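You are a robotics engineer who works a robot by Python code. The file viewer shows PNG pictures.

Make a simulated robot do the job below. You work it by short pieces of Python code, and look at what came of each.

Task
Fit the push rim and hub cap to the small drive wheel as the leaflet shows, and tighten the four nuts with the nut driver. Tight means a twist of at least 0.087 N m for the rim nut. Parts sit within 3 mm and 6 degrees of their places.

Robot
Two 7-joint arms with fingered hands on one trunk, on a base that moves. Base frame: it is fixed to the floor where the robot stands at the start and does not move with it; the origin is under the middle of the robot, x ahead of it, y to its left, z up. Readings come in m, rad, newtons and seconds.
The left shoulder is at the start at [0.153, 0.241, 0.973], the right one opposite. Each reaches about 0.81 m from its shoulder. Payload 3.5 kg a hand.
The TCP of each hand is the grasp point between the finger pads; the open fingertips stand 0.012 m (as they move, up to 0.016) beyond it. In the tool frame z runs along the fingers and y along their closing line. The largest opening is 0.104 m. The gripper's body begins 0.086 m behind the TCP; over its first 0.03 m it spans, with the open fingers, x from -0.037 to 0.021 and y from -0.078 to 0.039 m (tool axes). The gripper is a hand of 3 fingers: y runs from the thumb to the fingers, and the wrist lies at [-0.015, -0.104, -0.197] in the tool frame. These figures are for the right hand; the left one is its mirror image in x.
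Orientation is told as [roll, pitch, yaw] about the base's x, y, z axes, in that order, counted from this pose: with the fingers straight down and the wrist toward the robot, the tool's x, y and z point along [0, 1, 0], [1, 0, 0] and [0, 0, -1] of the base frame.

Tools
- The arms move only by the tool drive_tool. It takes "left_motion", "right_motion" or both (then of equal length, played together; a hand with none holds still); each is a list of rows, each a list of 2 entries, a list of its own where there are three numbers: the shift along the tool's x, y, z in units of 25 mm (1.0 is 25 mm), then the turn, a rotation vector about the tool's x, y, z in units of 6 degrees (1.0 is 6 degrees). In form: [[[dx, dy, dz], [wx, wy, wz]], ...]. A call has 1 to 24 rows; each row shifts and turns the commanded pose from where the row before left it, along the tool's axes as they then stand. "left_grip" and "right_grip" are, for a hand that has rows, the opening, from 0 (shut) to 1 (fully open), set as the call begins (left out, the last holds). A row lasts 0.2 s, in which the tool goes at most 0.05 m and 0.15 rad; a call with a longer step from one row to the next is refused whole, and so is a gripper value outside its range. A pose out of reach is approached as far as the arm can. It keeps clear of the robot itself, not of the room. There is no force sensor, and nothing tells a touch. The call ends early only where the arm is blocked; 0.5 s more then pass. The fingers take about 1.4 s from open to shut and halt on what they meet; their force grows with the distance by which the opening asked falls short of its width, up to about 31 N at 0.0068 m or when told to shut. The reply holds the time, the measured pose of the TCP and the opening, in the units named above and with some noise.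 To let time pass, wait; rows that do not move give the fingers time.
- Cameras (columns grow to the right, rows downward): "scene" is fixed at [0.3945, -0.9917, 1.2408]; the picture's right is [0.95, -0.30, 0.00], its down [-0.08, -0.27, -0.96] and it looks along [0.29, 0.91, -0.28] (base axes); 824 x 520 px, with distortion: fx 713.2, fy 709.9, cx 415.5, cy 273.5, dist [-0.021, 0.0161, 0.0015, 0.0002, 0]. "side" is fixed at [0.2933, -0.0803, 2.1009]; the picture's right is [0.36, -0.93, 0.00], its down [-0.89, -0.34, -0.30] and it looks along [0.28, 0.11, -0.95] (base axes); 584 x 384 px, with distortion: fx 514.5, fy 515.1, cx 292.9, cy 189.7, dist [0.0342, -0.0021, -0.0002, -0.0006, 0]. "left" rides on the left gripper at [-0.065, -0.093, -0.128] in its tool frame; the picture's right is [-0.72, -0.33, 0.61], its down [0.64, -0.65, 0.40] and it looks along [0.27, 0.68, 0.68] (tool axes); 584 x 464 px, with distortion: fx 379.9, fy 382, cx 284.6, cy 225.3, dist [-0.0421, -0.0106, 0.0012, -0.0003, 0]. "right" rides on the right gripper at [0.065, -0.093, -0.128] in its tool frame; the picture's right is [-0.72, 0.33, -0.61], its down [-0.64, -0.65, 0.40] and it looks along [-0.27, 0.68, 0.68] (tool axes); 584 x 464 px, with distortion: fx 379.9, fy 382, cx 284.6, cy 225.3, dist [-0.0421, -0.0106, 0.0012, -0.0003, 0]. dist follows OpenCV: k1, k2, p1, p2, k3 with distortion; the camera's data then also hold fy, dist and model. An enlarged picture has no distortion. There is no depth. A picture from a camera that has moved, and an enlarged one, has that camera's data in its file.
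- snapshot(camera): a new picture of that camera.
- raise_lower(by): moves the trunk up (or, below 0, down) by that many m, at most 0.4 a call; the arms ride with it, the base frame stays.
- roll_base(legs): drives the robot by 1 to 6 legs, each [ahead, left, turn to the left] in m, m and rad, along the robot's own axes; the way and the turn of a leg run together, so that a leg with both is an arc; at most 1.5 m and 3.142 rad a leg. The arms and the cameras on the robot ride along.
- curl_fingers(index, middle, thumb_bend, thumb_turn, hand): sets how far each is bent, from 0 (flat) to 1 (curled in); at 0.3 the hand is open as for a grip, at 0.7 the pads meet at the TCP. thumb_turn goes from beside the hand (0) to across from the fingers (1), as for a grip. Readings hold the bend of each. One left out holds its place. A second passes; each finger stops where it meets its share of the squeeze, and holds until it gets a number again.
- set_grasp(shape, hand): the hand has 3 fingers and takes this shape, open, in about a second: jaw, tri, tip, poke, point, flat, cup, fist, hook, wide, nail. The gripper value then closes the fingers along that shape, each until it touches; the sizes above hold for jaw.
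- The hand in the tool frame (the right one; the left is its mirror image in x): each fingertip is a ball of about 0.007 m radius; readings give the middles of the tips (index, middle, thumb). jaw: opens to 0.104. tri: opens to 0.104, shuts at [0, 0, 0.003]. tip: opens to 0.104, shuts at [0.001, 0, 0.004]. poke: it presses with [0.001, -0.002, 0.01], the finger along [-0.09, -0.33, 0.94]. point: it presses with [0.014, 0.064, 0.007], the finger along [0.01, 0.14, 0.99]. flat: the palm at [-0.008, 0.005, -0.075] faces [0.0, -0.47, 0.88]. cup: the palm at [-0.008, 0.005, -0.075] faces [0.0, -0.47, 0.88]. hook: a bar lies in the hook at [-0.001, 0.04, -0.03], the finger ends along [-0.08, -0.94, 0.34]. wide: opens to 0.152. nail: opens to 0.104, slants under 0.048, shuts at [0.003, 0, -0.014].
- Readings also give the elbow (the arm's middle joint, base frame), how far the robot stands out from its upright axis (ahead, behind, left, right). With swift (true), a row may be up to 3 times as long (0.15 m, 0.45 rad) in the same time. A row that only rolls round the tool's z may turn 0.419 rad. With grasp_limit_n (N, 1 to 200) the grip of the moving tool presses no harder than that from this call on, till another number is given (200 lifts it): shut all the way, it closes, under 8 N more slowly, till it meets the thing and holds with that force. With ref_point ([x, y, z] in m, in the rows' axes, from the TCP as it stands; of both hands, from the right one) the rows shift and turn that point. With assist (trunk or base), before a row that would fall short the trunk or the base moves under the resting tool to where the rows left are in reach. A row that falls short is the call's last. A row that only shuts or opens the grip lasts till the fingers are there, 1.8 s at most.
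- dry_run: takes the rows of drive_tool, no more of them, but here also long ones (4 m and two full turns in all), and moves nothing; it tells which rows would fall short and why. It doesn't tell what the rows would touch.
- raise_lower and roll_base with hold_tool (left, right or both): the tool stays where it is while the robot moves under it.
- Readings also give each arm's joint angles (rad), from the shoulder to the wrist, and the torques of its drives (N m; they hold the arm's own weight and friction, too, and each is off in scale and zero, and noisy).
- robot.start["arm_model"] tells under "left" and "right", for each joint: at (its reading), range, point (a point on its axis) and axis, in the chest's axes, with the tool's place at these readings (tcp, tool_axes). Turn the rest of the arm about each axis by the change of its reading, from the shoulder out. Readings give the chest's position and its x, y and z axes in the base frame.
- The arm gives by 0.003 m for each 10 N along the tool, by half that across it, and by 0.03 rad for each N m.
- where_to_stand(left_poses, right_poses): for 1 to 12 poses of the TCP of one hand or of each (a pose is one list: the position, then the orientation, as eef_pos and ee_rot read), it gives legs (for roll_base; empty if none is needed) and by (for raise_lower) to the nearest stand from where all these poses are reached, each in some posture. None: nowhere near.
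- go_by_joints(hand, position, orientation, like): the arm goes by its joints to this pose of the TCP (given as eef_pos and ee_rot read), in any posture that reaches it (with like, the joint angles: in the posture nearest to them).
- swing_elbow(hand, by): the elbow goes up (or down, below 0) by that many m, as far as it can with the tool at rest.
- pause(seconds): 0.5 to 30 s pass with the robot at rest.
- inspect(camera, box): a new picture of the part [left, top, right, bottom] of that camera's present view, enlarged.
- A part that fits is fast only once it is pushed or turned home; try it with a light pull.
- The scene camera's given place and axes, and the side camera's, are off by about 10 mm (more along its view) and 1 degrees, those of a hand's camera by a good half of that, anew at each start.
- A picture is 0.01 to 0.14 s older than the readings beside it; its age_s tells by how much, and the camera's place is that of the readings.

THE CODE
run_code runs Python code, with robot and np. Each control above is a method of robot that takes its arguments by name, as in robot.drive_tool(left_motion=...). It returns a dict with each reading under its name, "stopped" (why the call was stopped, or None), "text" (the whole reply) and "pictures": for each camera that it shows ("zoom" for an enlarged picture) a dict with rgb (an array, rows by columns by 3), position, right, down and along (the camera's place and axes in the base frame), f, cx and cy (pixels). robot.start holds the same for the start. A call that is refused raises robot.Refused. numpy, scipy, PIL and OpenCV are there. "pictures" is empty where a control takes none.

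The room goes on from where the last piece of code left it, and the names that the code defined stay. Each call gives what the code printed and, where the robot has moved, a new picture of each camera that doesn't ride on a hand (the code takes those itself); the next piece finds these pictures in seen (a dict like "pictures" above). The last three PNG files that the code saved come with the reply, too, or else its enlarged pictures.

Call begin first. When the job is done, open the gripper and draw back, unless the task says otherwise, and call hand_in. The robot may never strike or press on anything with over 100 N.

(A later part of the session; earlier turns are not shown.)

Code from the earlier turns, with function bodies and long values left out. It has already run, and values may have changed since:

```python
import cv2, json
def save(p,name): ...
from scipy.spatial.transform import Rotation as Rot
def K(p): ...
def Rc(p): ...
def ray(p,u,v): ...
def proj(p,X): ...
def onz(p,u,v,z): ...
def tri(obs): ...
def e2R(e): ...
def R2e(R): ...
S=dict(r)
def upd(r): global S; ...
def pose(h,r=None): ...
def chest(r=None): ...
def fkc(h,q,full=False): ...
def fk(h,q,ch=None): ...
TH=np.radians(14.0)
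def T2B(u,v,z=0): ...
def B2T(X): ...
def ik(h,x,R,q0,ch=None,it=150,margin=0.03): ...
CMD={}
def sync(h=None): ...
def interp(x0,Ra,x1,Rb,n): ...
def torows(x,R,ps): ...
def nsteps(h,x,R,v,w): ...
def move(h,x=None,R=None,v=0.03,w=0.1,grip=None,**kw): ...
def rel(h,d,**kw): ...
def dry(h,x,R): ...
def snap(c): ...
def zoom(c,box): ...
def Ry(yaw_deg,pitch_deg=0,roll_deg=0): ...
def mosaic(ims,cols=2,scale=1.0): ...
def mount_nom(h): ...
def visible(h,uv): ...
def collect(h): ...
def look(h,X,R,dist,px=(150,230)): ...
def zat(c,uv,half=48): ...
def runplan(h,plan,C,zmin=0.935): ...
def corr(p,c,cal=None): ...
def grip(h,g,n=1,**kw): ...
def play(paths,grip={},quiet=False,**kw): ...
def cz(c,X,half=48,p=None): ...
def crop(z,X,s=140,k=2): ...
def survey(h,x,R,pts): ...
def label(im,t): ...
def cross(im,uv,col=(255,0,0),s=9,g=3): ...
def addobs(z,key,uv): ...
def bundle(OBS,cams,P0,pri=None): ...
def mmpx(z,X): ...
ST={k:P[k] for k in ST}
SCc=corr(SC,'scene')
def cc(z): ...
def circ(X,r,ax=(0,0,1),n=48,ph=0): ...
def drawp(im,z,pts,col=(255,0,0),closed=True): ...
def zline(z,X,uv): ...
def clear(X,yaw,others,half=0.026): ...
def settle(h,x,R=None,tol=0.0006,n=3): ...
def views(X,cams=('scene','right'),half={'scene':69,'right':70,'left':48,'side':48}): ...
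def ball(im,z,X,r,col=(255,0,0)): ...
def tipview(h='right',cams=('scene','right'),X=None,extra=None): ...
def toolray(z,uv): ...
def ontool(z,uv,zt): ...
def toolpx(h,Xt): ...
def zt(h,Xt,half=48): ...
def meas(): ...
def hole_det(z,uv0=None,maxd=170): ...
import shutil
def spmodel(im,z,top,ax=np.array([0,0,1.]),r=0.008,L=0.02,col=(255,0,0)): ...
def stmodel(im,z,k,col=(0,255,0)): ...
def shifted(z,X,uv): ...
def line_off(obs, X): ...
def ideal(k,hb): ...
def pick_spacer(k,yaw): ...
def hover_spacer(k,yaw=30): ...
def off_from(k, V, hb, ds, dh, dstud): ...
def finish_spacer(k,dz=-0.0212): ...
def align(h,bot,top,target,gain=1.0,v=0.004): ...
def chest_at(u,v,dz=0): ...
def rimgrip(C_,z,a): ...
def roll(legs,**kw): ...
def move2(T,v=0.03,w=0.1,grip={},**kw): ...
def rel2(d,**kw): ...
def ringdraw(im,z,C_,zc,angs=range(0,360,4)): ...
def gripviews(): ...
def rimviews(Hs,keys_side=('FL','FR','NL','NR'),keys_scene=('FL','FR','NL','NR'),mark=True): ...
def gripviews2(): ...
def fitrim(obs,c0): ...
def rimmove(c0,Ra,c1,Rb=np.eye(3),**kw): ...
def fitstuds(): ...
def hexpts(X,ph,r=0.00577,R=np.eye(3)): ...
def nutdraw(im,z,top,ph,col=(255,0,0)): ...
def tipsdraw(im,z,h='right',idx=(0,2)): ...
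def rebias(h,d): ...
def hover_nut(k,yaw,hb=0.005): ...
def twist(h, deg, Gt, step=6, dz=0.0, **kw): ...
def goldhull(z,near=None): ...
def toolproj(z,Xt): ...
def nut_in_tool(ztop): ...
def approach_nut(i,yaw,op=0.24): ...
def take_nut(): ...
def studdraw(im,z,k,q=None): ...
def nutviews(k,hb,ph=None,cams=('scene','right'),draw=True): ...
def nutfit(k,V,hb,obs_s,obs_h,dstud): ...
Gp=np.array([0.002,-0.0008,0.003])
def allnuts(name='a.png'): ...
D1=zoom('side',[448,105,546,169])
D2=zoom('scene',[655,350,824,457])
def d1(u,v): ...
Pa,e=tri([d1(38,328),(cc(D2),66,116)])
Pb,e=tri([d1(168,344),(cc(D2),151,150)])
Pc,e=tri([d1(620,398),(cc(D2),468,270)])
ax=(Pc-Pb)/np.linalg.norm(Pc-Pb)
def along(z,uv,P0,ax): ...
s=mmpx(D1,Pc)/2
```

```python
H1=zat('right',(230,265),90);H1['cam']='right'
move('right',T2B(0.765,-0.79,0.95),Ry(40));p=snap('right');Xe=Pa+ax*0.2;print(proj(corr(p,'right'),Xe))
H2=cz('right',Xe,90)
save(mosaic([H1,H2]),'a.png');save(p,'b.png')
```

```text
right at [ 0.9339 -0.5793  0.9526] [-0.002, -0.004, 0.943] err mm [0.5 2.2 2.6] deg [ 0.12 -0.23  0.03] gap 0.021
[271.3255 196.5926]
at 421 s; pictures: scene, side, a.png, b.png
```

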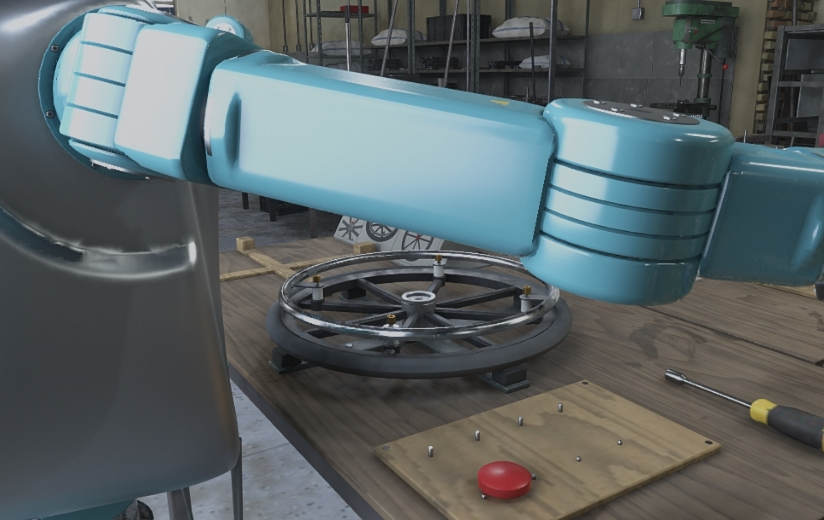

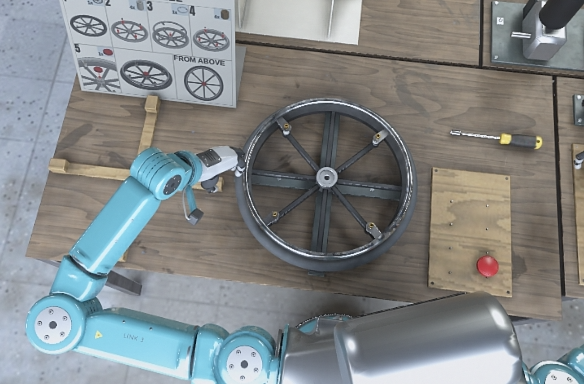

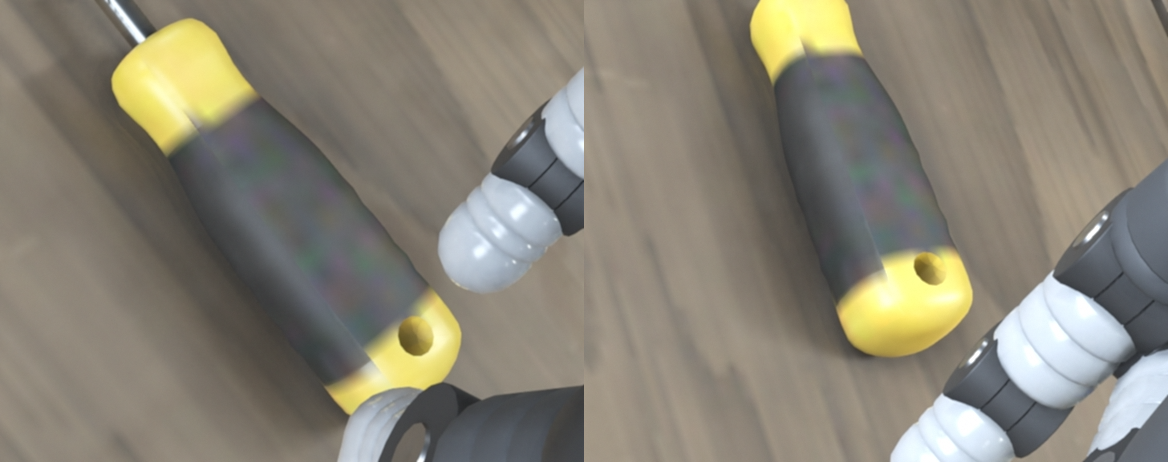

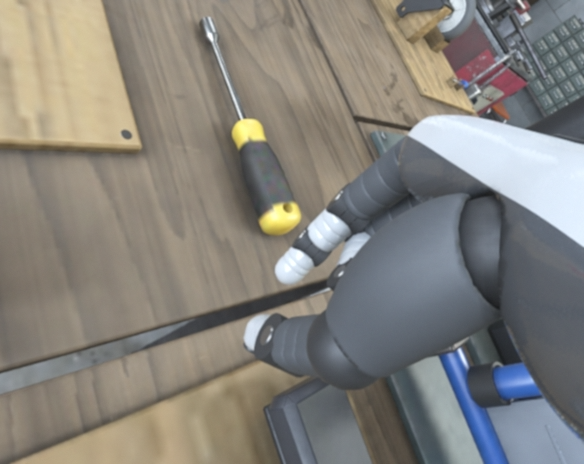

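```python
rebias('right',[0.0006,0.002,0.002])
U_,V_,K_=T2B(1,0),T2B(0,1),np.array([0,0,1.])
def chest_model(u,v,z):
    tilt=np.radians(np.interp(z,[0.98,1.23,1.4],[21.9,6.2,0]));xo=np.interp(z,[0.98,1.23,1.4],[0.13,0.038,0])
    return T2B(u+xo,v,z),Rot.from_euler('yz',[tilt,TH]).as_matrix()
def Rside(yaw):
    z=T2B(np.cos(np.radians(yaw)),np.sin(np.radians(yaw)));x=-K_;return np.array([x,np.cross(z,x),z]).T
q=np.array(S['right_joint angles'])
ch=chest_model(0.194,-0.316,1.42)
for yaw in(0,20,40):
    q=np.array([1.2,1.0,-1.3,1.5,1.0,-1.0,0.6]);xa=T2B(0.68,-0.5,1.10);xb=T2B(0.68,-0.28,1.18)
    for x,R in interp(xa,Ry(0),xb,Rside(yaw),15): q,e=ik('right',x,R,q,ch)
    print(yaw,round(e,4),q.round(2))
    ql,e=ik('left',xb+[0,0,0.04],Ry(yaw),[1.3,0.8,-1.4,1.8,1,-1.2,1],ch);print('   left',round(e,4),ql.round(2))
def yawrange(h,x,ch,y0=-30):
    out=[]
    for sg in(1,-1):
        q,e=ik(h,x,Ry(y0),[1.3,0.8,-1.4,1.6,1.2,-1.1,0.4],ch);y=y0
        if e>1e-3:return None
        while abs(y-y0)<200:
            q,e=ik(h,x,Ry(y+sg*10),q,ch,it=40,margin=0.08)
            if e>1e-3 or q[3]<0.45:break
            y+=sg*10
        out.append(y)
    return out
for zs in(1.35,1.45,1.55):
    for ub in(0.19,0.25):
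        print(zs,ub,{(du,dv):yawrange('left',T2B(du,-0.07,1.125),chest_model(ub,-0.07-0.24+dv,zs)) for du in(0.577,0.806) for dv in(0,0.1)})
```

```text
0 0.0 [ 1.35  0.3  -2.13  1.87 -0.68 -1.17  0.56]
   left 0.0 [ 1.44  0.36 -1.43  1.79  0.84 -1.57  1.37]
20 0.0 [ 1.24  0.53 -1.94  1.81 -1.17 -0.6   0.83]
   left 0.0 [ 1.44  0.24 -1.43  1.69  0.81 -1.8   1.67]
40 0.0 [ 1.29  0.56 -1.93  1.58 -2.27 -0.53  1.93]
   left 0.0 [ 1.45  0.12 -1.43  1.54  0.85 -1.98  1.94]
1.35 0.19 {(0.577, 0): [-10, -230], (0.577, 0.1): [70, -230], (0.806, 0): [80, -70], (0.806, 0.1): [70, -70]}
1.35 0.25 {(0.577, 0): None, (0.577, 0.1): None, (0.806, 0): [120, -100], (0.806, 0.1): [100, -110]}
1.45 0.19 {(0.577, 0): [90, -220], (0.577, 0.1): [80, -230], (0.806, 0): [70, -50], (0.806, 0.1): [60, -60]}
1.45 0.25 {(0.577, 0): [-30, -230], (0.577, 0.1): [-30, -230], (0.806, 0): [100, -90], (0.806, 0.1): [90, -90]}
1.55 0.19 {(0.577, 0): [100, -220], (0.577, 0.1): [90, -220], (0.806, 0): [50, -40], (0.806, 0.1): [40, -40]}
1.55 0.25 {(0.577, 0): [80, -230], (0.577, 0.1): [70, -230], (0.806, 0): [90, -70], (0.806, 0.1): [70, -70]}
at 421 s; pictures: none, as the robot has not moved
```

```python
upd(robot.set_grasp(shape='tri',hand='right'))
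Pend=onz(*d1(1120,460),0.865);axh=(Pend-Pa)/np.linalg.norm(Pend-Pa);print(B2T(axh),B2T(Pend))
DRV0=(Pa.copy(),axh.copy());yd=np.degrees(np.arctan2(B2T(axh)[0],-B2T(axh)[1]));print(yd)
Rg=Ry(yd);Xg=Pa+axh*0.167;tg=Xg+[0,0,0.004]-Rg@[0.002,0,0];print(B2T(tg))
move('right',np.r_[tg[:2],0.96],Rg,grip=0.55);move('right',tg+[0,0,0.035],Rg,v=0.012);move('right',tg,Rg,v=0.006)
def drvdraw(im,z,P0,ax):
    for s,r in[(0,0.007),(0.0236,0.007),(0.06,0.003),(0.1,0.003),(0.133,0.0134),(0.167,0.015),(0.212,0.0165)]: drawp(im,z,circ(P0+ax*s,r,ax,24))
ims=[]
for c_,hf in(('right',110),('scene',69),('side',48)):
    z=cz(c_,Xg,hf);im=z['rgb'].copy();drvdraw(im,z,Pa,axh);tipsdraw(im,z,idx=(0,1,2));ims.append(im)
save(mosaic(ims[:2],2,0.85),'a.png');PICK=(CMD['right'][0].copy(),CMD['right'][1].copy(),np.array(S['robot x, y, heading']),pose('right')[0])
```

```text
[-0.0311 -0.9988  0.0386] [ 0.8684 -0.7325  0.865 ]
-1.7811279138411544
[ 0.8703 -0.6693  0.8665]
right at [ 1.0072 -0.4388  0.9626] [-0.004, -0.002, 0.215] err mm [0.8 0.1 2.6] deg [-0.2  -0.16  0.1 ] gap 0.0568
right at [ 1.0074 -0.438   0.902 ] [-0.004, -0.002, 0.217] err mm [1.  0.9 0.5] deg [-0.2  -0.16  0.21] gap 0.0568
right at [ 1.0058 -0.4391  0.8668] [-0.004, -0.002, 0.217] err mm [-0.6 -0.2  0.3] deg [-0.2  -0.16  0.21] gap 0.0568
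at 427 s; pictures: scene, side, a.png
```

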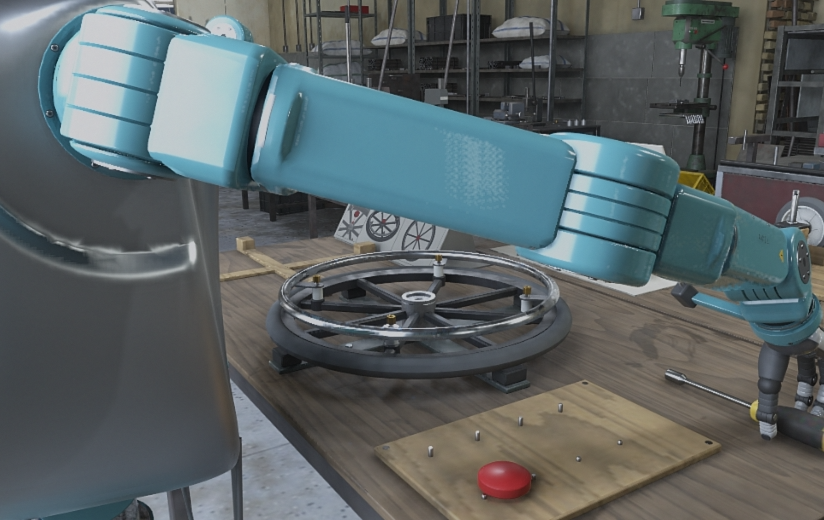

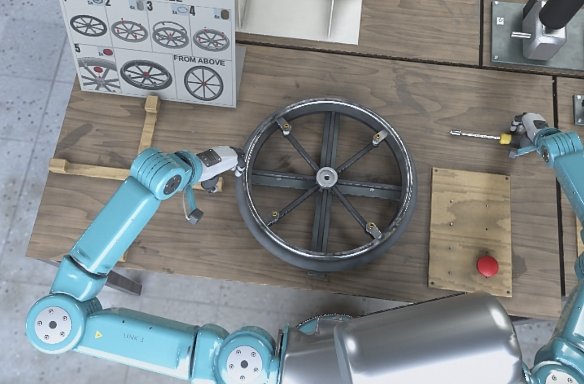

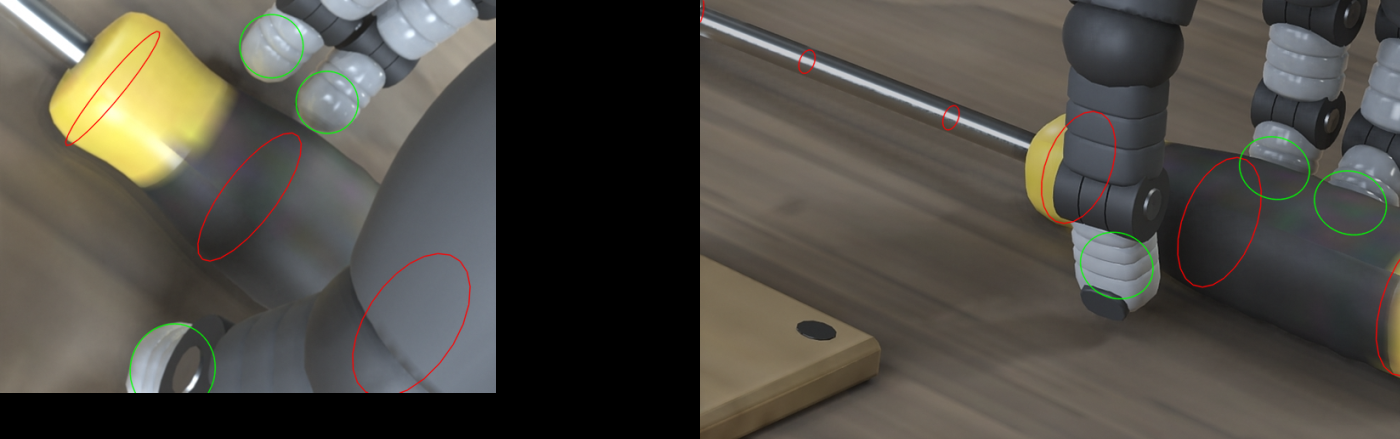

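```python
grip('right',0.0,grasp_limit_n=7);print(S['right_finger_gap'],S['right_fingertips'])
grip('right',0.0,n=3,grasp_limit_n=18);print(S['right_finger_gap'],S['right_fingertips'])
rel('right',[0,0,0.02],v=0.005);upd(robot.pause(seconds=1.5));print(S['right_finger_gap'],S['right_fingertips'])
ims=[]
for c_,X,hf in(('right',Pa+axh*0.12,150),('scene',Pa+axh*0.09,100)):
    z=cz(c_,X+[0,0,0.02],hf);im=z['rgb'].copy();drvdraw(im,z,Pa+[0,0,0.02],axh);ims.append(im)
save(mosaic(ims,2,0.85),'a.png')
```

```text
0.0276 [[0.0088, 0.0181, 0.0045], [-0.0085, 0.0194, 0.0027], [0.0008, -0.0236, 0.0027]]
0.0257 [[0.0088, 0.0181, 0.0045], [-0.0085, 0.0194, 0.0027], [0.0001, -0.0215, 0.0029]]
right at [ 1.006  -0.44    0.8857] [-0.006, -0.002, 0.217] err mm [-0.4 -1.1 -0.8] deg [-0.31 -0.19  0.21] gap 0.0249
0.0249 [[0.0088, 0.0181, 0.0045], [-0.0085, 0.0194, 0.0027], [0.0001, -0.0215, 0.0029]]
at 433 s; pictures: scene, side, a.png
```

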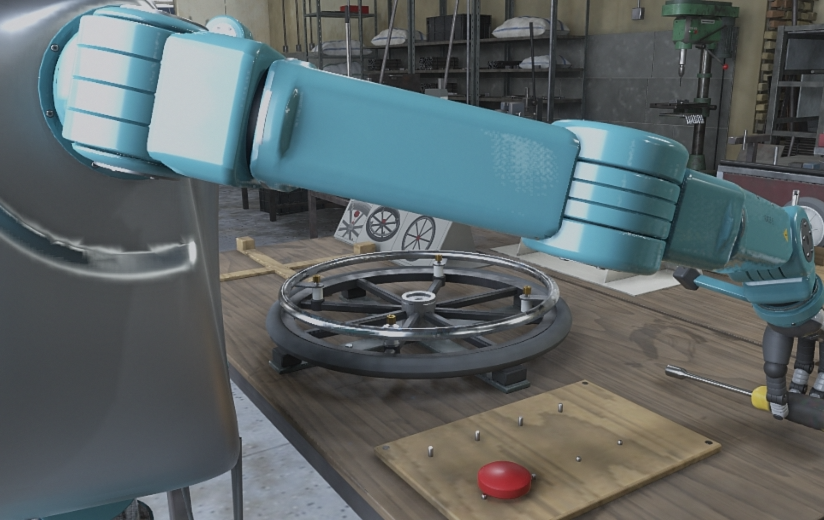

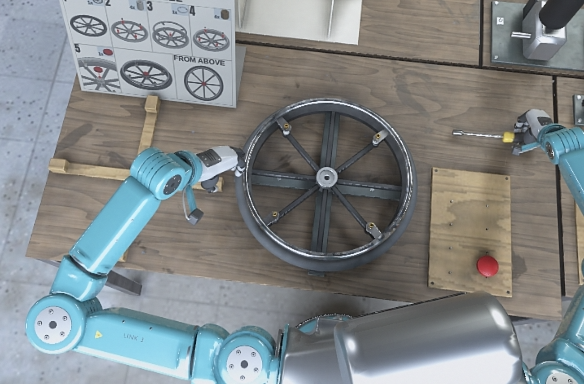

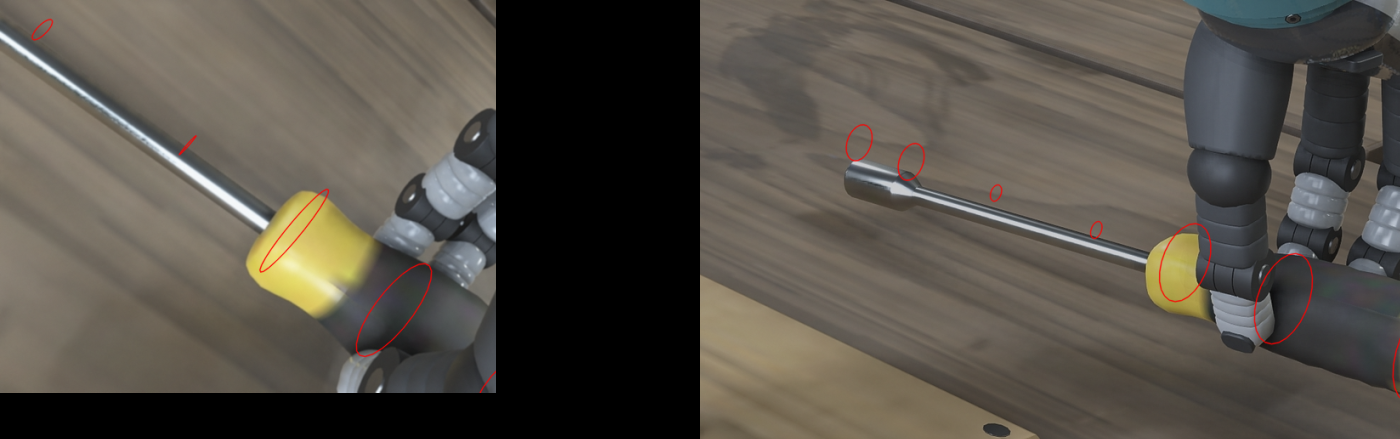

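```python
rel('right',[0,0,0.06],v=0.012);move('right',T2B(0.72,-0.58,1.0),Ry(0),v=0.015);print(S['right_finger_gap'],S['right_fingertips'])
r=upd(robot.raise_lower(by=0.22));print(r['text']);sync()
print(dry('right',T2B(0.68,-0.33,1.19),Rside(0)))
save(snap('right'),'a.png')
```

```text
right at [ 1.0054 -0.4388  0.947 ] [-0.005, 0.002, 0.215] err mm [-1.   0.1  0.5] deg [-0.3   0.05  0.1 ] gap 0.0249
right at [ 0.8385 -0.3878  1.0004] [0.0, 0.001, 0.248] err mm [-0.4  0.8  0.4] deg [-0.01  0.06  0.21] gap 0.0252
0.0252 [[0.0078, 0.0177, 0.0032], [-0.0074, 0.0192, 0.0036], [-0.0002, -0.022, 0.0029]]
time_s: 440.8
left_eef_pos: [0.5731, 0.1747, 1.3171]
left_ee_rot: [-0.004, 0.005, -0.451]
left_finger_gap: 0.044
left_shape: tri
left_bend: [0.53, 0.53, 0.53, 1.0]
left_fingertips: [[-0.0081, 0.0274, 0.005], [0.0099, 0.0288, 0.0045], [0.0004, -0.0303, 0.0034]]
left_joint angles: [1.073, 1.443, -0.799, 1.986, 1.73, -1.206, -0.171]
left_joint torques: [7.17, 3.63, 6.25, 0.27, 0.23, 0.51, 0.05]
left_elbow: [0.2196, 0.2795, 1.4383]
right_eef_pos: [0.839, -0.3902, 1.2184]
right_ee_rot: [-0.008, -0.004, 0.246]
right_finger_gap: 0.0245
right_shape: tri
right_bend: [0.62, 0.62, 0.59, 1.0]
right_fingertips: [[0.0096, 0.0174, 0.0036], [-0.0089, 0.0192, 0.0028], [-0.0002, -0.022, 0.0029]]
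right_joint angles: [1.061, 0.887, -0.993, 1.838, 0.82, -1.351, 0.817]
right_joint torques: [11.22, 2.75, 5.83, 2.32, -0.34, 0.4, 0.06]
right_elbow: [0.5828, -0.6561, 1.3615]
trunk travel left (down, up): [-0.545, 0.209]
robot x, y, heading: [0.2646, -0.2602, 0.243]
stands out: [0.583, 0.24, 0.603, 0.535]
chest position: [0.2714, -0.2592, 1.4518]
chest axes: [[0.9706, 0.2405, -0.0128], [-0.2405, 0.9707, 0.0], [0.0125, 0.0031, 0.9999]]
every row is in reach
right fingertips at the last pose, as now bent (base frame): [[0.739, -0.137, 1.184], [0.737, -0.136, 1.202], [0.747, -0.175, 1.193]]
at 441 s; pictures: scene, side, a.png
```

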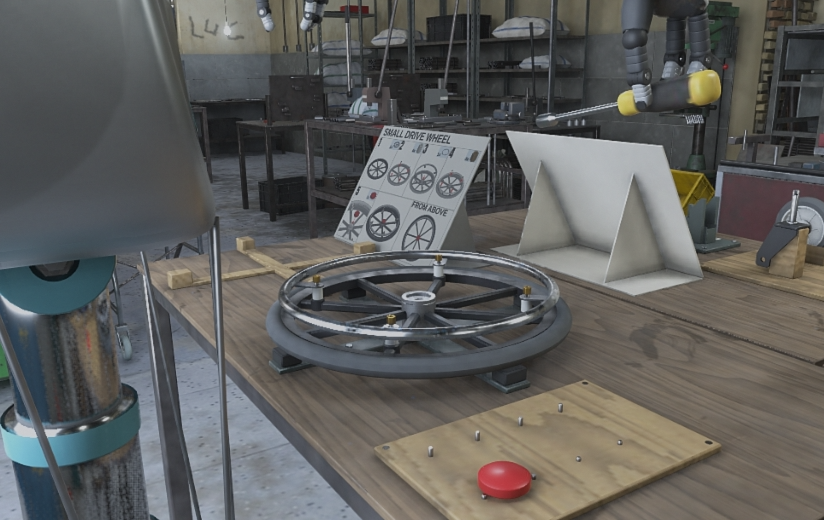

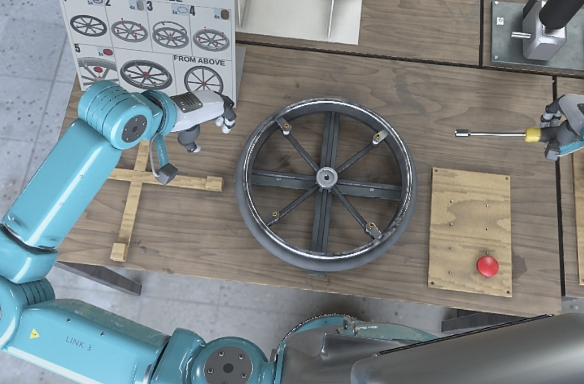

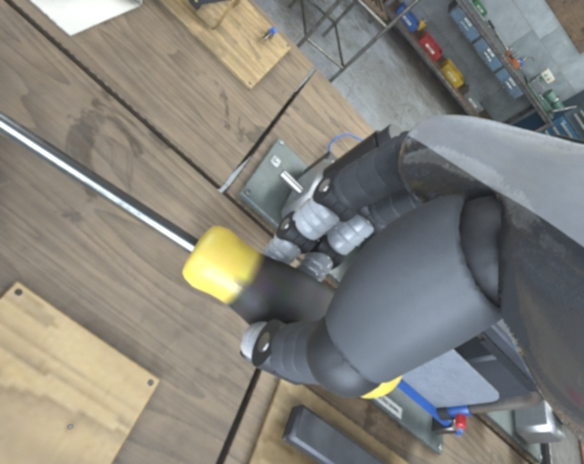

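```python
move('right',T2B(0.68,-0.33,1.17),Rside(0),v=0.015,w=0.07);print(S['right_finger_gap'],S['right_fingertips'],S['right_joint angles'])
x,R=pose('right');Xs=x+R@[0.167,0,0.02]
Z1=[cz('scene',x+R@[0.07,0,0.01],150),cz('side',x+R@[0.05,0,0.01],100)]
save(Z1[0],'a.png');save(Z1[1],'b.png');save(snap('right'),'c.png')
```

```text
right at [ 0.7395 -0.1556  1.1738] [-1.562, -0.01, 1.812] err mm [-0.1  0.1  3.8] deg [ 0.43  0.63 -0.18] gap 0.0241
0.0241 [[0.0096, 0.0174, 0.0036], [-0.0089, 0.0192, 0.0028], [-0.0001, -0.022, 0.0033]] [0.956, 0.552, -1.761, 1.876, -0.942, -0.873, 0.389]
at 448 s; pictures: scene, side, a.png, b.png, c.png
```

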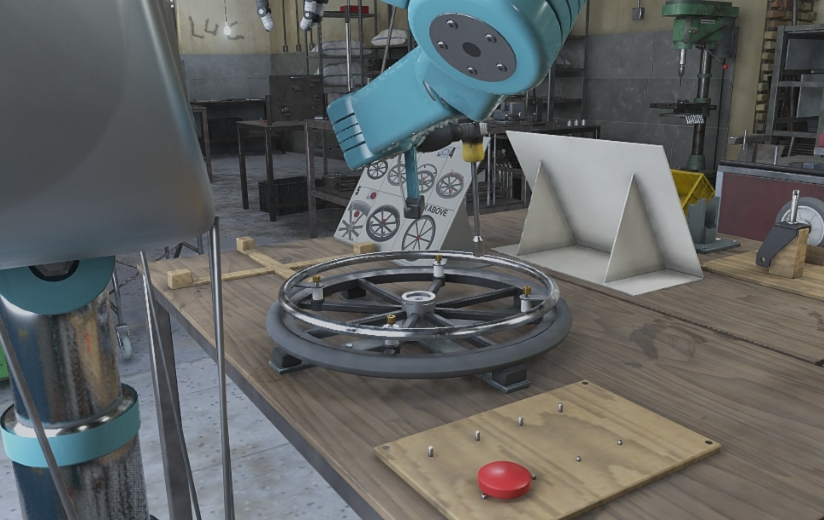

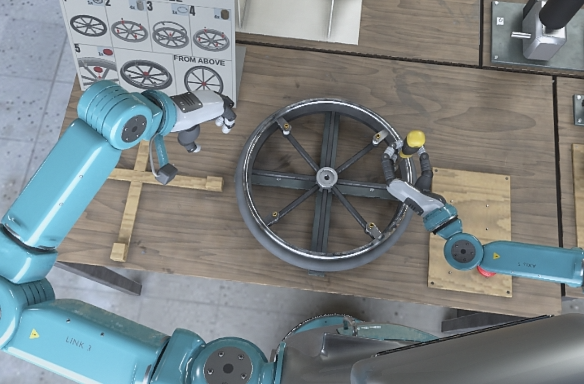

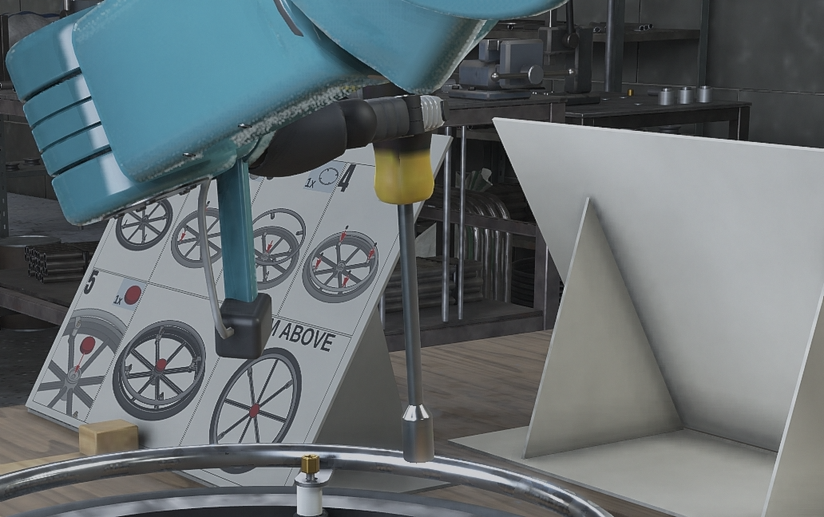

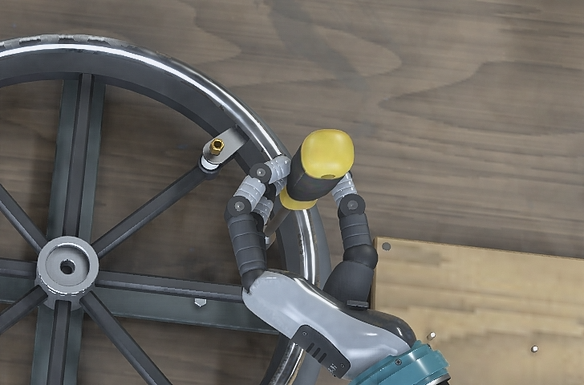

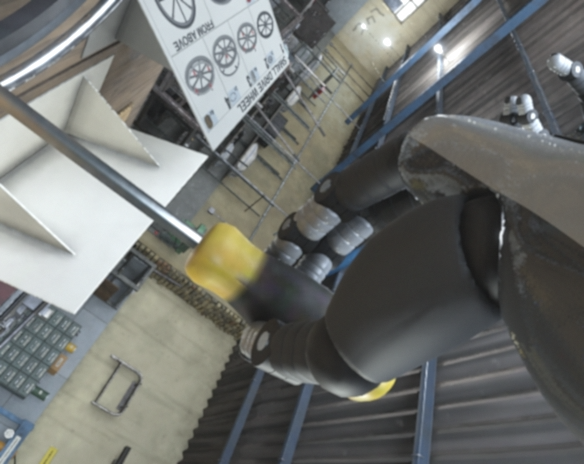

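```python
def plane(q,a,b):
    o,d1_=ray(q,*a);_,d2_=ray(q,*b);n=np.cross(d1_,d2_);n/=np.linalg.norm(n);return n,n@o
def line2(pl1,pl2,z):
    a=np.cross(pl1[0],pl2[0]);a/=np.linalg.norm(a);a*=np.sign(a[2]);return np.linalg.solve(np.array([pl1[0],pl2[0],[0,0,1]]),[pl1[1],pl2[1],z]),a
pr=corr(snap('right'),'right')
P0,a=line2(plane(cc(Z1[0]),(405,205),(414,405)),plane(pr,(193,241),(5,100)),1.1)
t,e=along(cc(Z1[0]),(419,458),P0,a);mouth=P0+a*t;print('mouth',B2T(mouth),'axis',B2T(a),e)
print('top',along(cc(Z1[1]),(329,152),mouth,a))
x,R=pose('right');print('in tool',R.T@(mouth-x),R.T@a)
w=np.cross(a,K_);dR=Rot.from_rotvec(w).as_matrix();piv=mouth+a*0.167
xc,Rc_=CMD['right'];move('right',xc,dR@Rc_,w=0.03)
AXp=x+dR@(piv-x);print('axis at grip',B2T(AXp))
upd(robot.set_grasp(shape='tri',hand='left'))
tgL=AXp+[0,0,0.062+0.05];print(dry('left',tgL+[0,0,0.03],Ry(0)))
move('left',tgL+[0,0,0.03]+T2B(0,0.12),Ry(0),grip=0.55);move('left',tgL,Ry(0),v=0.015)
save(zt('left',[0,0,0.03],140),'a.png');print(S['left_joint angles'])
```

```text
mouth [ 0.6909 -0.3321  1.0079] axis [-0.0726 -0.0046  0.9974] 0.0012496292859262167
top (np.float64(0.21972321425730096), np.float64(0.0011645142315960706))
in tool [ 0.1658 -0.0039  0.0125] [-0.9967  0.0052 -0.0813]
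right at [ 0.737  -0.1558  1.1746] [-1.492, -0.002, 1.814] err mm [-2.6 -0.1  4.6] deg [ 0.28  0.44 -0.08] gap 0.0239
axis at grip [ 0.6788 -0.3329  1.1745]
every row is in reach
left fingertips at the last pose, as now bent (base frame): [[0.797, -0.153, 1.314], [0.794, -0.136, 1.313], [0.681, -0.173, 1.315]]
left at [ 0.7098 -0.0397  1.3184] [0.0, 0.003, 0.246] err mm [-0.4  2.6  1.9] deg [-0.04  0.17  0.09] gap 0.057
left at [ 0.7391 -0.1599  1.2879] [0.002, 0.003, 0.246] err mm [-0.1 -1.1  1.4] deg [0.07 0.19 0.09] gap 0.057
[1.429, 0.166, -1.274, 1.679, 0.791, -1.74, 1.323]
at 455 s; pictures: scene, side, a.png
```

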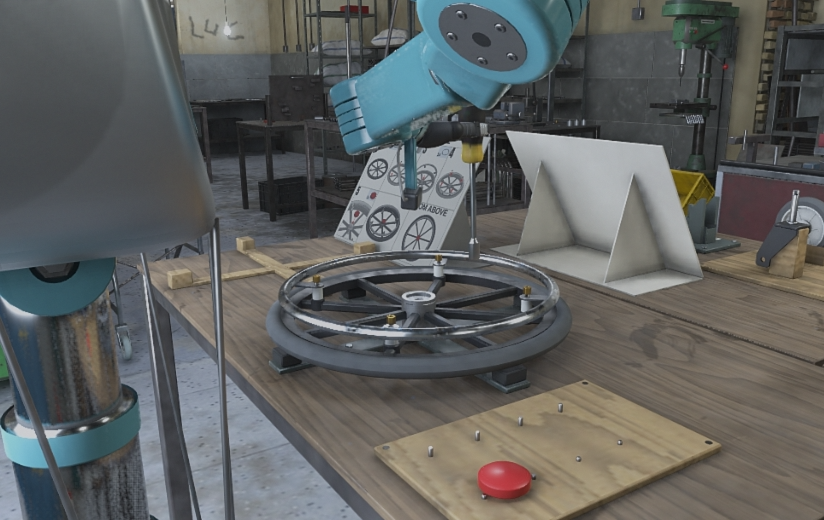

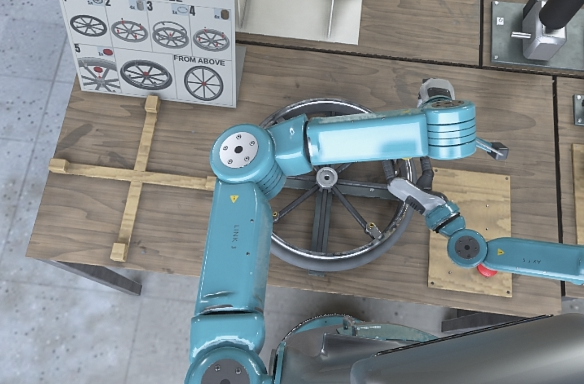

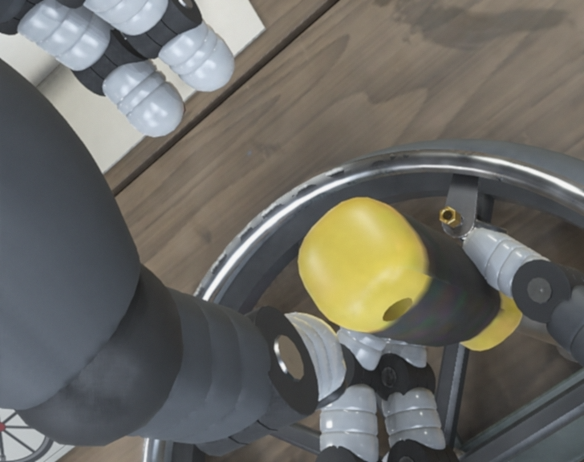

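```python
move('left',AXp+[0,0,0.05],Ry(0),v=0.008)
def lview():
    z=zt('left',[0,0,0.0],120);im=z['rgb'].copy()
    for t in S['left_fingertips']:
        cv2.polylines(im,[toolproj(z,circ(np.array(t),0.007,np.array(t)-mount_nom('left')[0])).round().astype(np.int32)],True,(0,255,0),1)
    return z,im
z,im=lview()
zt_=pose('left')[0][2]-AXp[2]
for s_,a_,b_ in[(0.212,0.0165,0.0135),(0.133,0.0134,0.0125)]:
    t=np.linspace(0,2*np.pi,48);P=np.c_[a_*np.sign(np.cos(t))*np.abs(np.cos(t))**0.75,b_*np.sign(np.sin(t))*np.abs(np.sin(t))**0.75,np.full(48,zt_-(s_-0.167))]
    cv2.polylines(im,[toolproj(z,P).round().astype(np.int32)],True,(255,0,0),1)
save(mosaic([im,zt('right',[-0.03,0,0],130)]),'a.png');print(S['left_fingertips'])
```

```text
left at [ 0.738  -0.1583  1.2262] [0.0, 0.002, 0.244] err mm [-1.2  0.5  1.7] deg [-0.03  0.11 -0.02] gap 0.057
[[-0.0089, 0.036, 0.0039], [0.0097, 0.0355, 0.0039], [0.0003, -0.0353, 0.0033]]
at 457 s; pictures: scene, side, a.png
```

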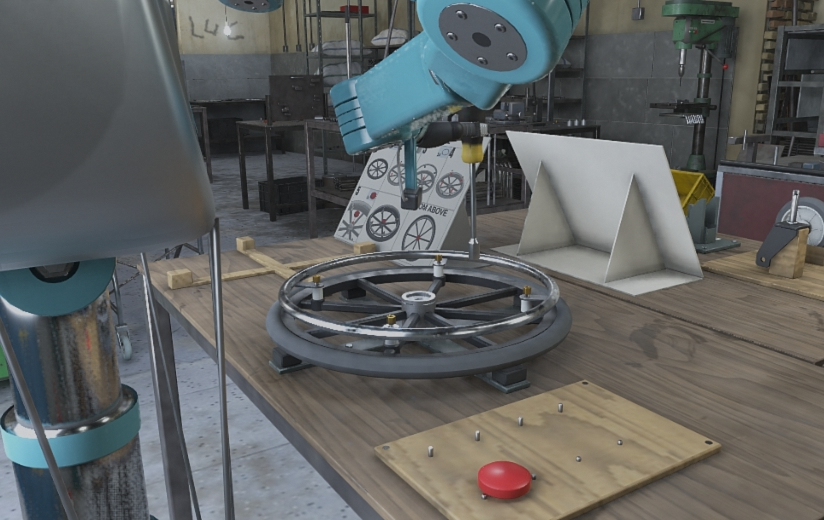

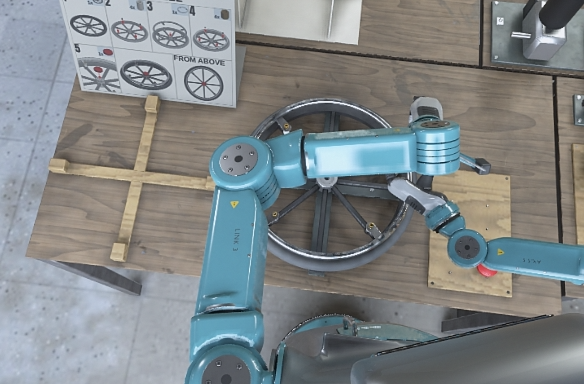

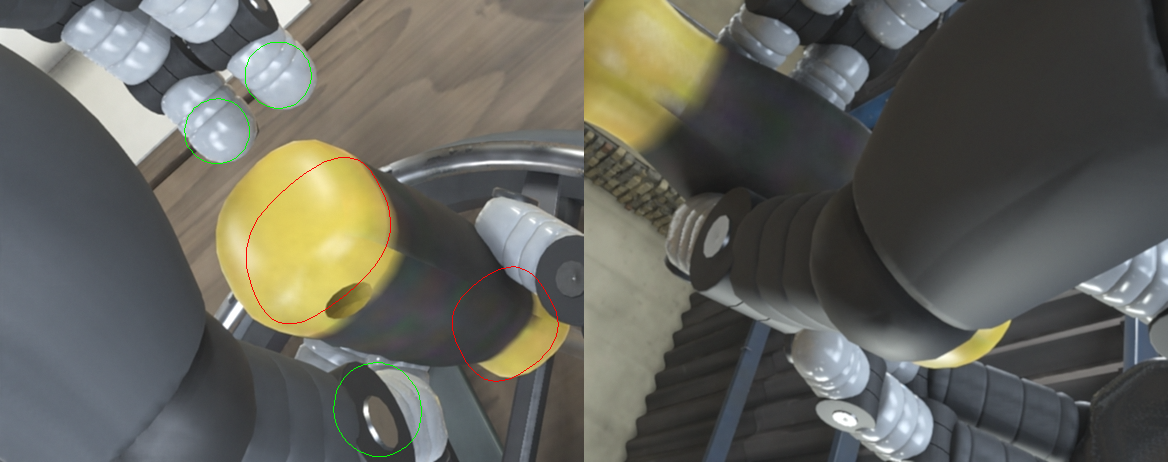

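```python
move('left',AXp+[0,0,0.038]+T2B(-0.001,0),Ry(0),v=0.004)
grip('left',0.0,grasp_limit_n=4);upd(robot.pause(seconds=0.5));print(S['left_finger_gap'],S['left_fingertips'],S['right_fingertips'])
z,im=lview();save(mosaic([im,zt('right',[-0.03,0,0],130)]),'a.png')
```

```text
left at [ 0.7391 -0.1598  1.2123] [0.0, 0.003, 0.244] err mm [ 0.9 -0.8 -0.2] deg [-0.04  0.17 -0.02] gap 0.057
0.0243 [[-0.0094, 0.0181, 0.0037], [0.0093, 0.0183, 0.0031], [-0.0004, -0.0221, 0.0029]] [[0.0089, 0.016, 0.0037], [-0.0092, 0.0193, 0.0033], [-0.0001, -0.022, 0.0033]]
at 461 s; pictures: scene, side, a.png
```

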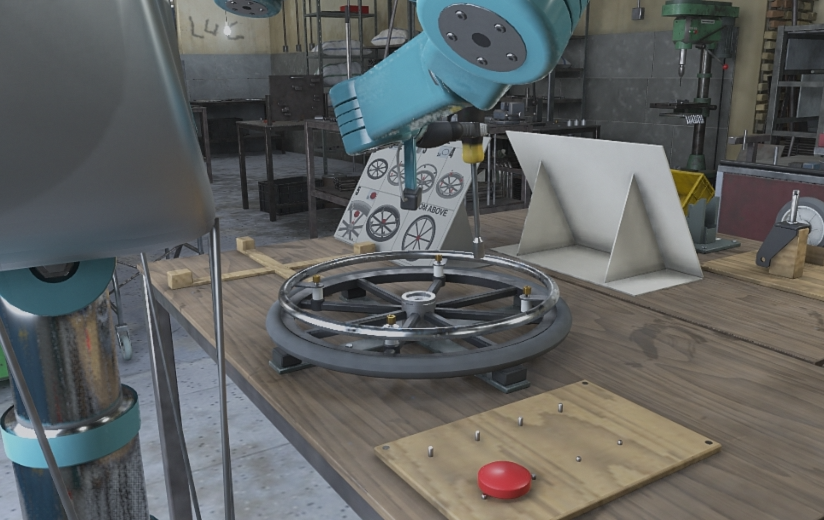

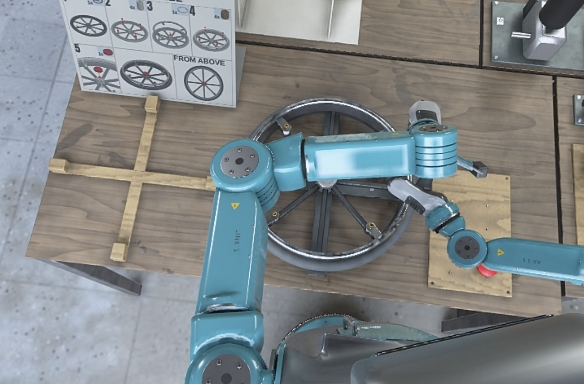

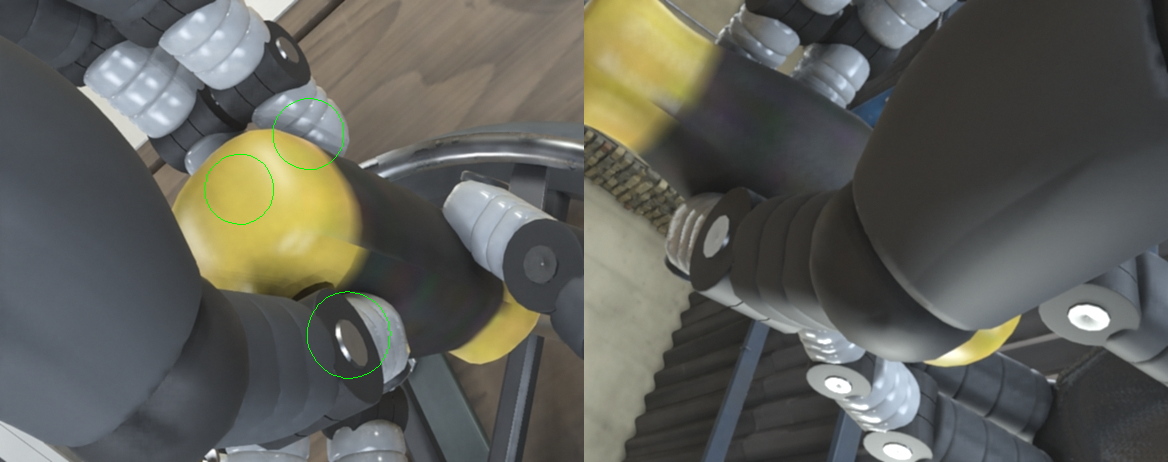

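```python
rel('left',T2B(0.0012,0),quiet=True)
grip('left',0.0,n=3,grasp_limit_n=15);print(S['left_finger_gap'],S['left_fingertips'])
grip('left',0.0,n=3,grasp_limit_n=26);print(S['left_finger_gap'],S['left_fingertips'])
HO={h:(CMD[h][0].copy(),CMD[h][1].copy()) for h in CMD};HOm={h:pose(h) for h in CMD};HOb=np.array(S['robot x, y, heading'])
grip('right',0.6);upd(robot.pause(seconds=1.0));print(S['left_finger_gap'],S['left_fingertips'],S['right_finger_gap'])
rel('right',T2B(-0.06,-0.005),v=0.012)
save(mosaic([lview()[1],snap('right')]),'a.png')
```

```text
0.0228 [[-0.0094, 0.0181, 0.0037], [0.0091, 0.0167, 0.0051], [0.0002, -0.021, 0.0035]]
0.0221 [[-0.0093, 0.017, 0.0036], [0.0091, 0.0167, 0.0051], [0.0002, -0.021, 0.0035]]
0.0215 [[-0.0093, 0.017, 0.0036], [0.0091, 0.0167, 0.0051], [0.0004, -0.0206, 0.0027]] 0.0622
right at [ 0.6843 -0.1745  1.1737] [-1.495, -0.002, 1.816] err mm [1.7 0.6 3.7] deg [0.32 0.27 0.04] gap 0.0622
at 467 s; pictures: scene, side, a.png
```

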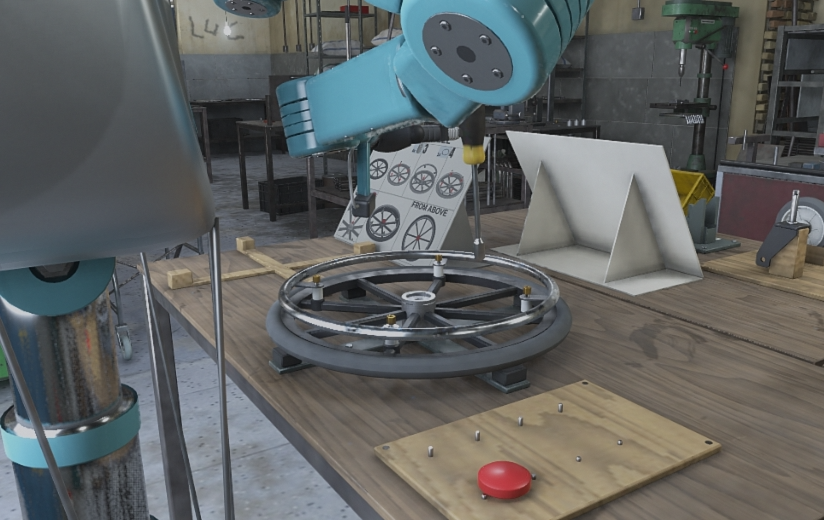

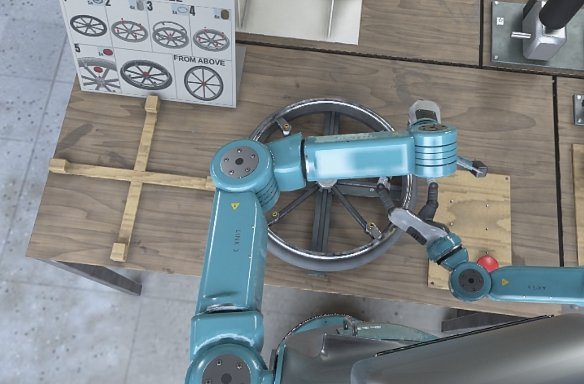

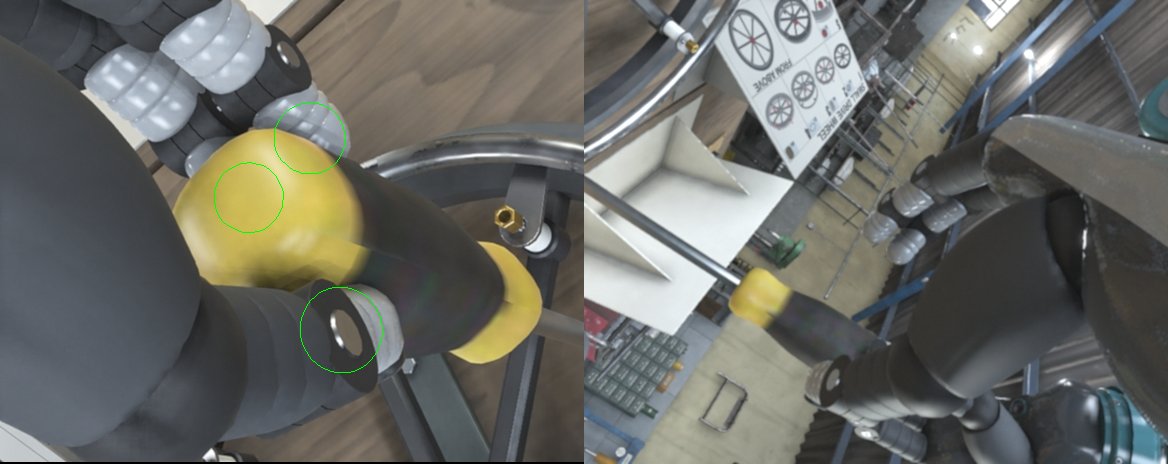

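```python
move('right',T2B(0.62,-0.55,1.17),Rside(0),v=0.02)
move('right',T2B(0.66,-0.58,1.12),Ry(40,-30),grip=0.3)
RL=Rot.from_rotvec(-np.radians(50)*U_).as_matrix()@Ry(-20);xl=T2B(0.68,-0.17,1.30)
print(dry('left',xl,RL))
Xm=xl+RL@[0,0,0.205]
for yw,pt in[(100,-55),(90,-60),(110,-65)]:
    R=Ry(yw,pt);x=look('right',Xm,R,0.26,(170,200));q,e=ik('right',x,R,S['right_joint angles']);cam=x+R@mount_nom('right')[0];d=(cam-Xm)/np.linalg.norm(cam-Xm)
    print(B2T(x),round(e,4),q.round(2),'angle',np.degrees(np.arccos(d@RL[:,2])),'dist tcp',np.linalg.norm(x-Xm))
```

```text
right at [ 0.7341 -0.3799  1.1706] [-1.561, -0.004, 1.817] err mm [-0.5  3.8  0.6] deg [0.09 0.6  0.11] gap 0.0622
right at [ 0.7797 -0.3997  1.1221] [0.007, -0.525, 0.933] err mm [-1.   3.4  2.1] deg [ 0.27  0.23 -0.34] gap 0.0306
every row is in reach
left fingertips at the last pose, as now bent (base frame): [[0.716, -0.009, 1.31], [0.719, 0.003, 1.297], [0.681, -0.003, 1.294]]
[ 0.7595 -0.4162  1.1626] 0.2102 [ 1.58  0.53 -2.54  1.55 -1.86 -0.98  2.97] angle 39.11503427334442 dist tcp 0.11963676530588523
[ 0.7428 -0.4278  1.1537] 0.1741 [ 1.53  0.56 -2.54  1.54 -1.81 -1.08  2.97] angle 33.15051226115128 dist tcp 0.1196367653058852
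[ 0.7729 -0.3987  1.145 ] 0.2622 [ 1.38  0.36 -2.54  1.26 -1.93 -1.31  2.97] angle 32.99772649603887 dist tcp 0.11963676530588517
at 474 s; pictures: scene, side
```

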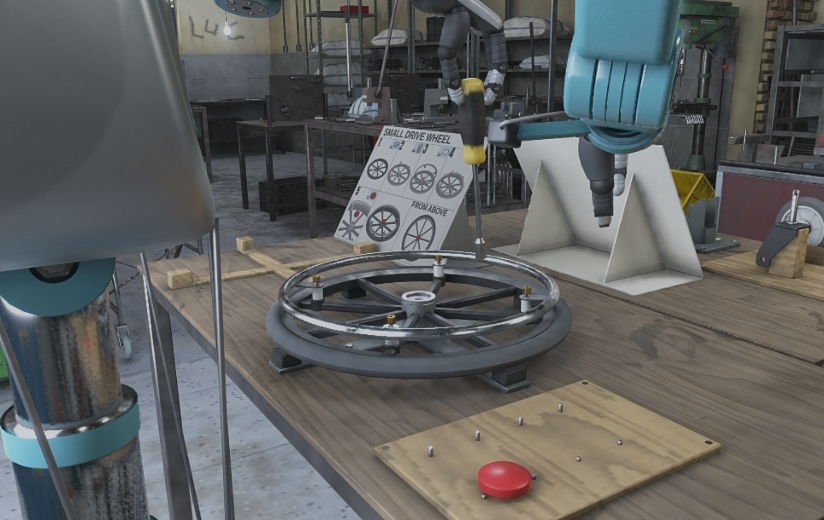

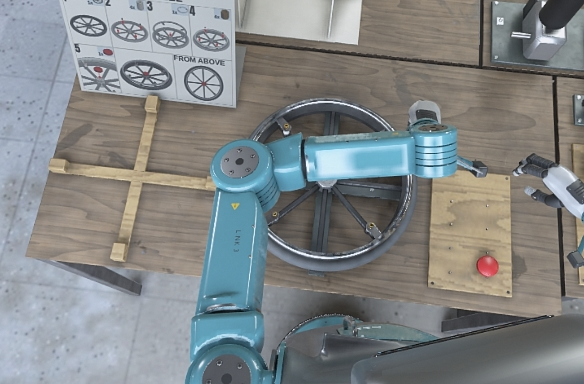

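```python
print(S['right_joint angles'])
q0=[1.1,0.9,-1.0,1.8,0.9,-1.0,0.3]
for yw,pt in[(100,-55),(90,-60),(110,-65),(80,-45),(100,-40)]:
    R=Ry(yw,pt);x=look('right',Xm,R,0.26,(170,200));q,e=ik('right',x,R,q0);cam=x+R@mount_nom('right')[0];d=(cam-Xm)/np.linalg.norm(cam-Xm)
    print(B2T(x),round(e,4),q.round(2),'angle',np.degrees(np.arccos(d@RL[:,2])),'dist tcp',np.linalg.norm(x-Xm))
print(ik('right',*pose('right'),q0))
for xm in[T2B(0.62,-0.4,1.22)]:
    d=SCc['position']-xm;print(B2T(d/np.linalg.norm(d)))
```

```text
[1.744, 1.089, -2.56, 1.829, -1.573, -0.442, 3.019]
[ 0.7595 -0.4162  1.1626] 0.0666 [ 1.16  0.14 -0.7   0.06  2.25 -1.82 -1.95] angle 39.11503427334442 dist tcp 0.11963676530588523
[ 0.7428 -0.4278  1.1537] 0.0351 [ 1.07  0.17 -0.64  0.06  2.33 -1.75 -2.01] angle 33.15051226115128 dist tcp 0.1196367653058852
[ 0.7729 -0.3987  1.145 ] 0.1287 [ 1.13  0.11 -0.59  0.06  2.24 -1.98 -1.91] angle 32.99772649603887 dist tcp 0.11963676530588517
[ 0.7243 -0.4375  1.1803] 0.0 [ 0.82  0.54 -0.75  1.03  2.29 -1.15 -1.56] angle 49.113954438789705 dist tcp 0.11963676530588525
[ 0.7592 -0.4143  1.1891] 0.0352 [ 1.18  0.23 -0.84  0.36  2.17 -1.64 -1.76] angle 53.87701070428652 dist tcp 0.11963676530588528
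(array([ 1.0983,  1.2531, -1.7105,  1.8273,  1.1045,  0.1321,  0.1289]), np.float64(7.344479474255942e-05))
[-0.5894 -0.8074  0.0262]
at 474 s; pictures: none, as the robot has not moved
```

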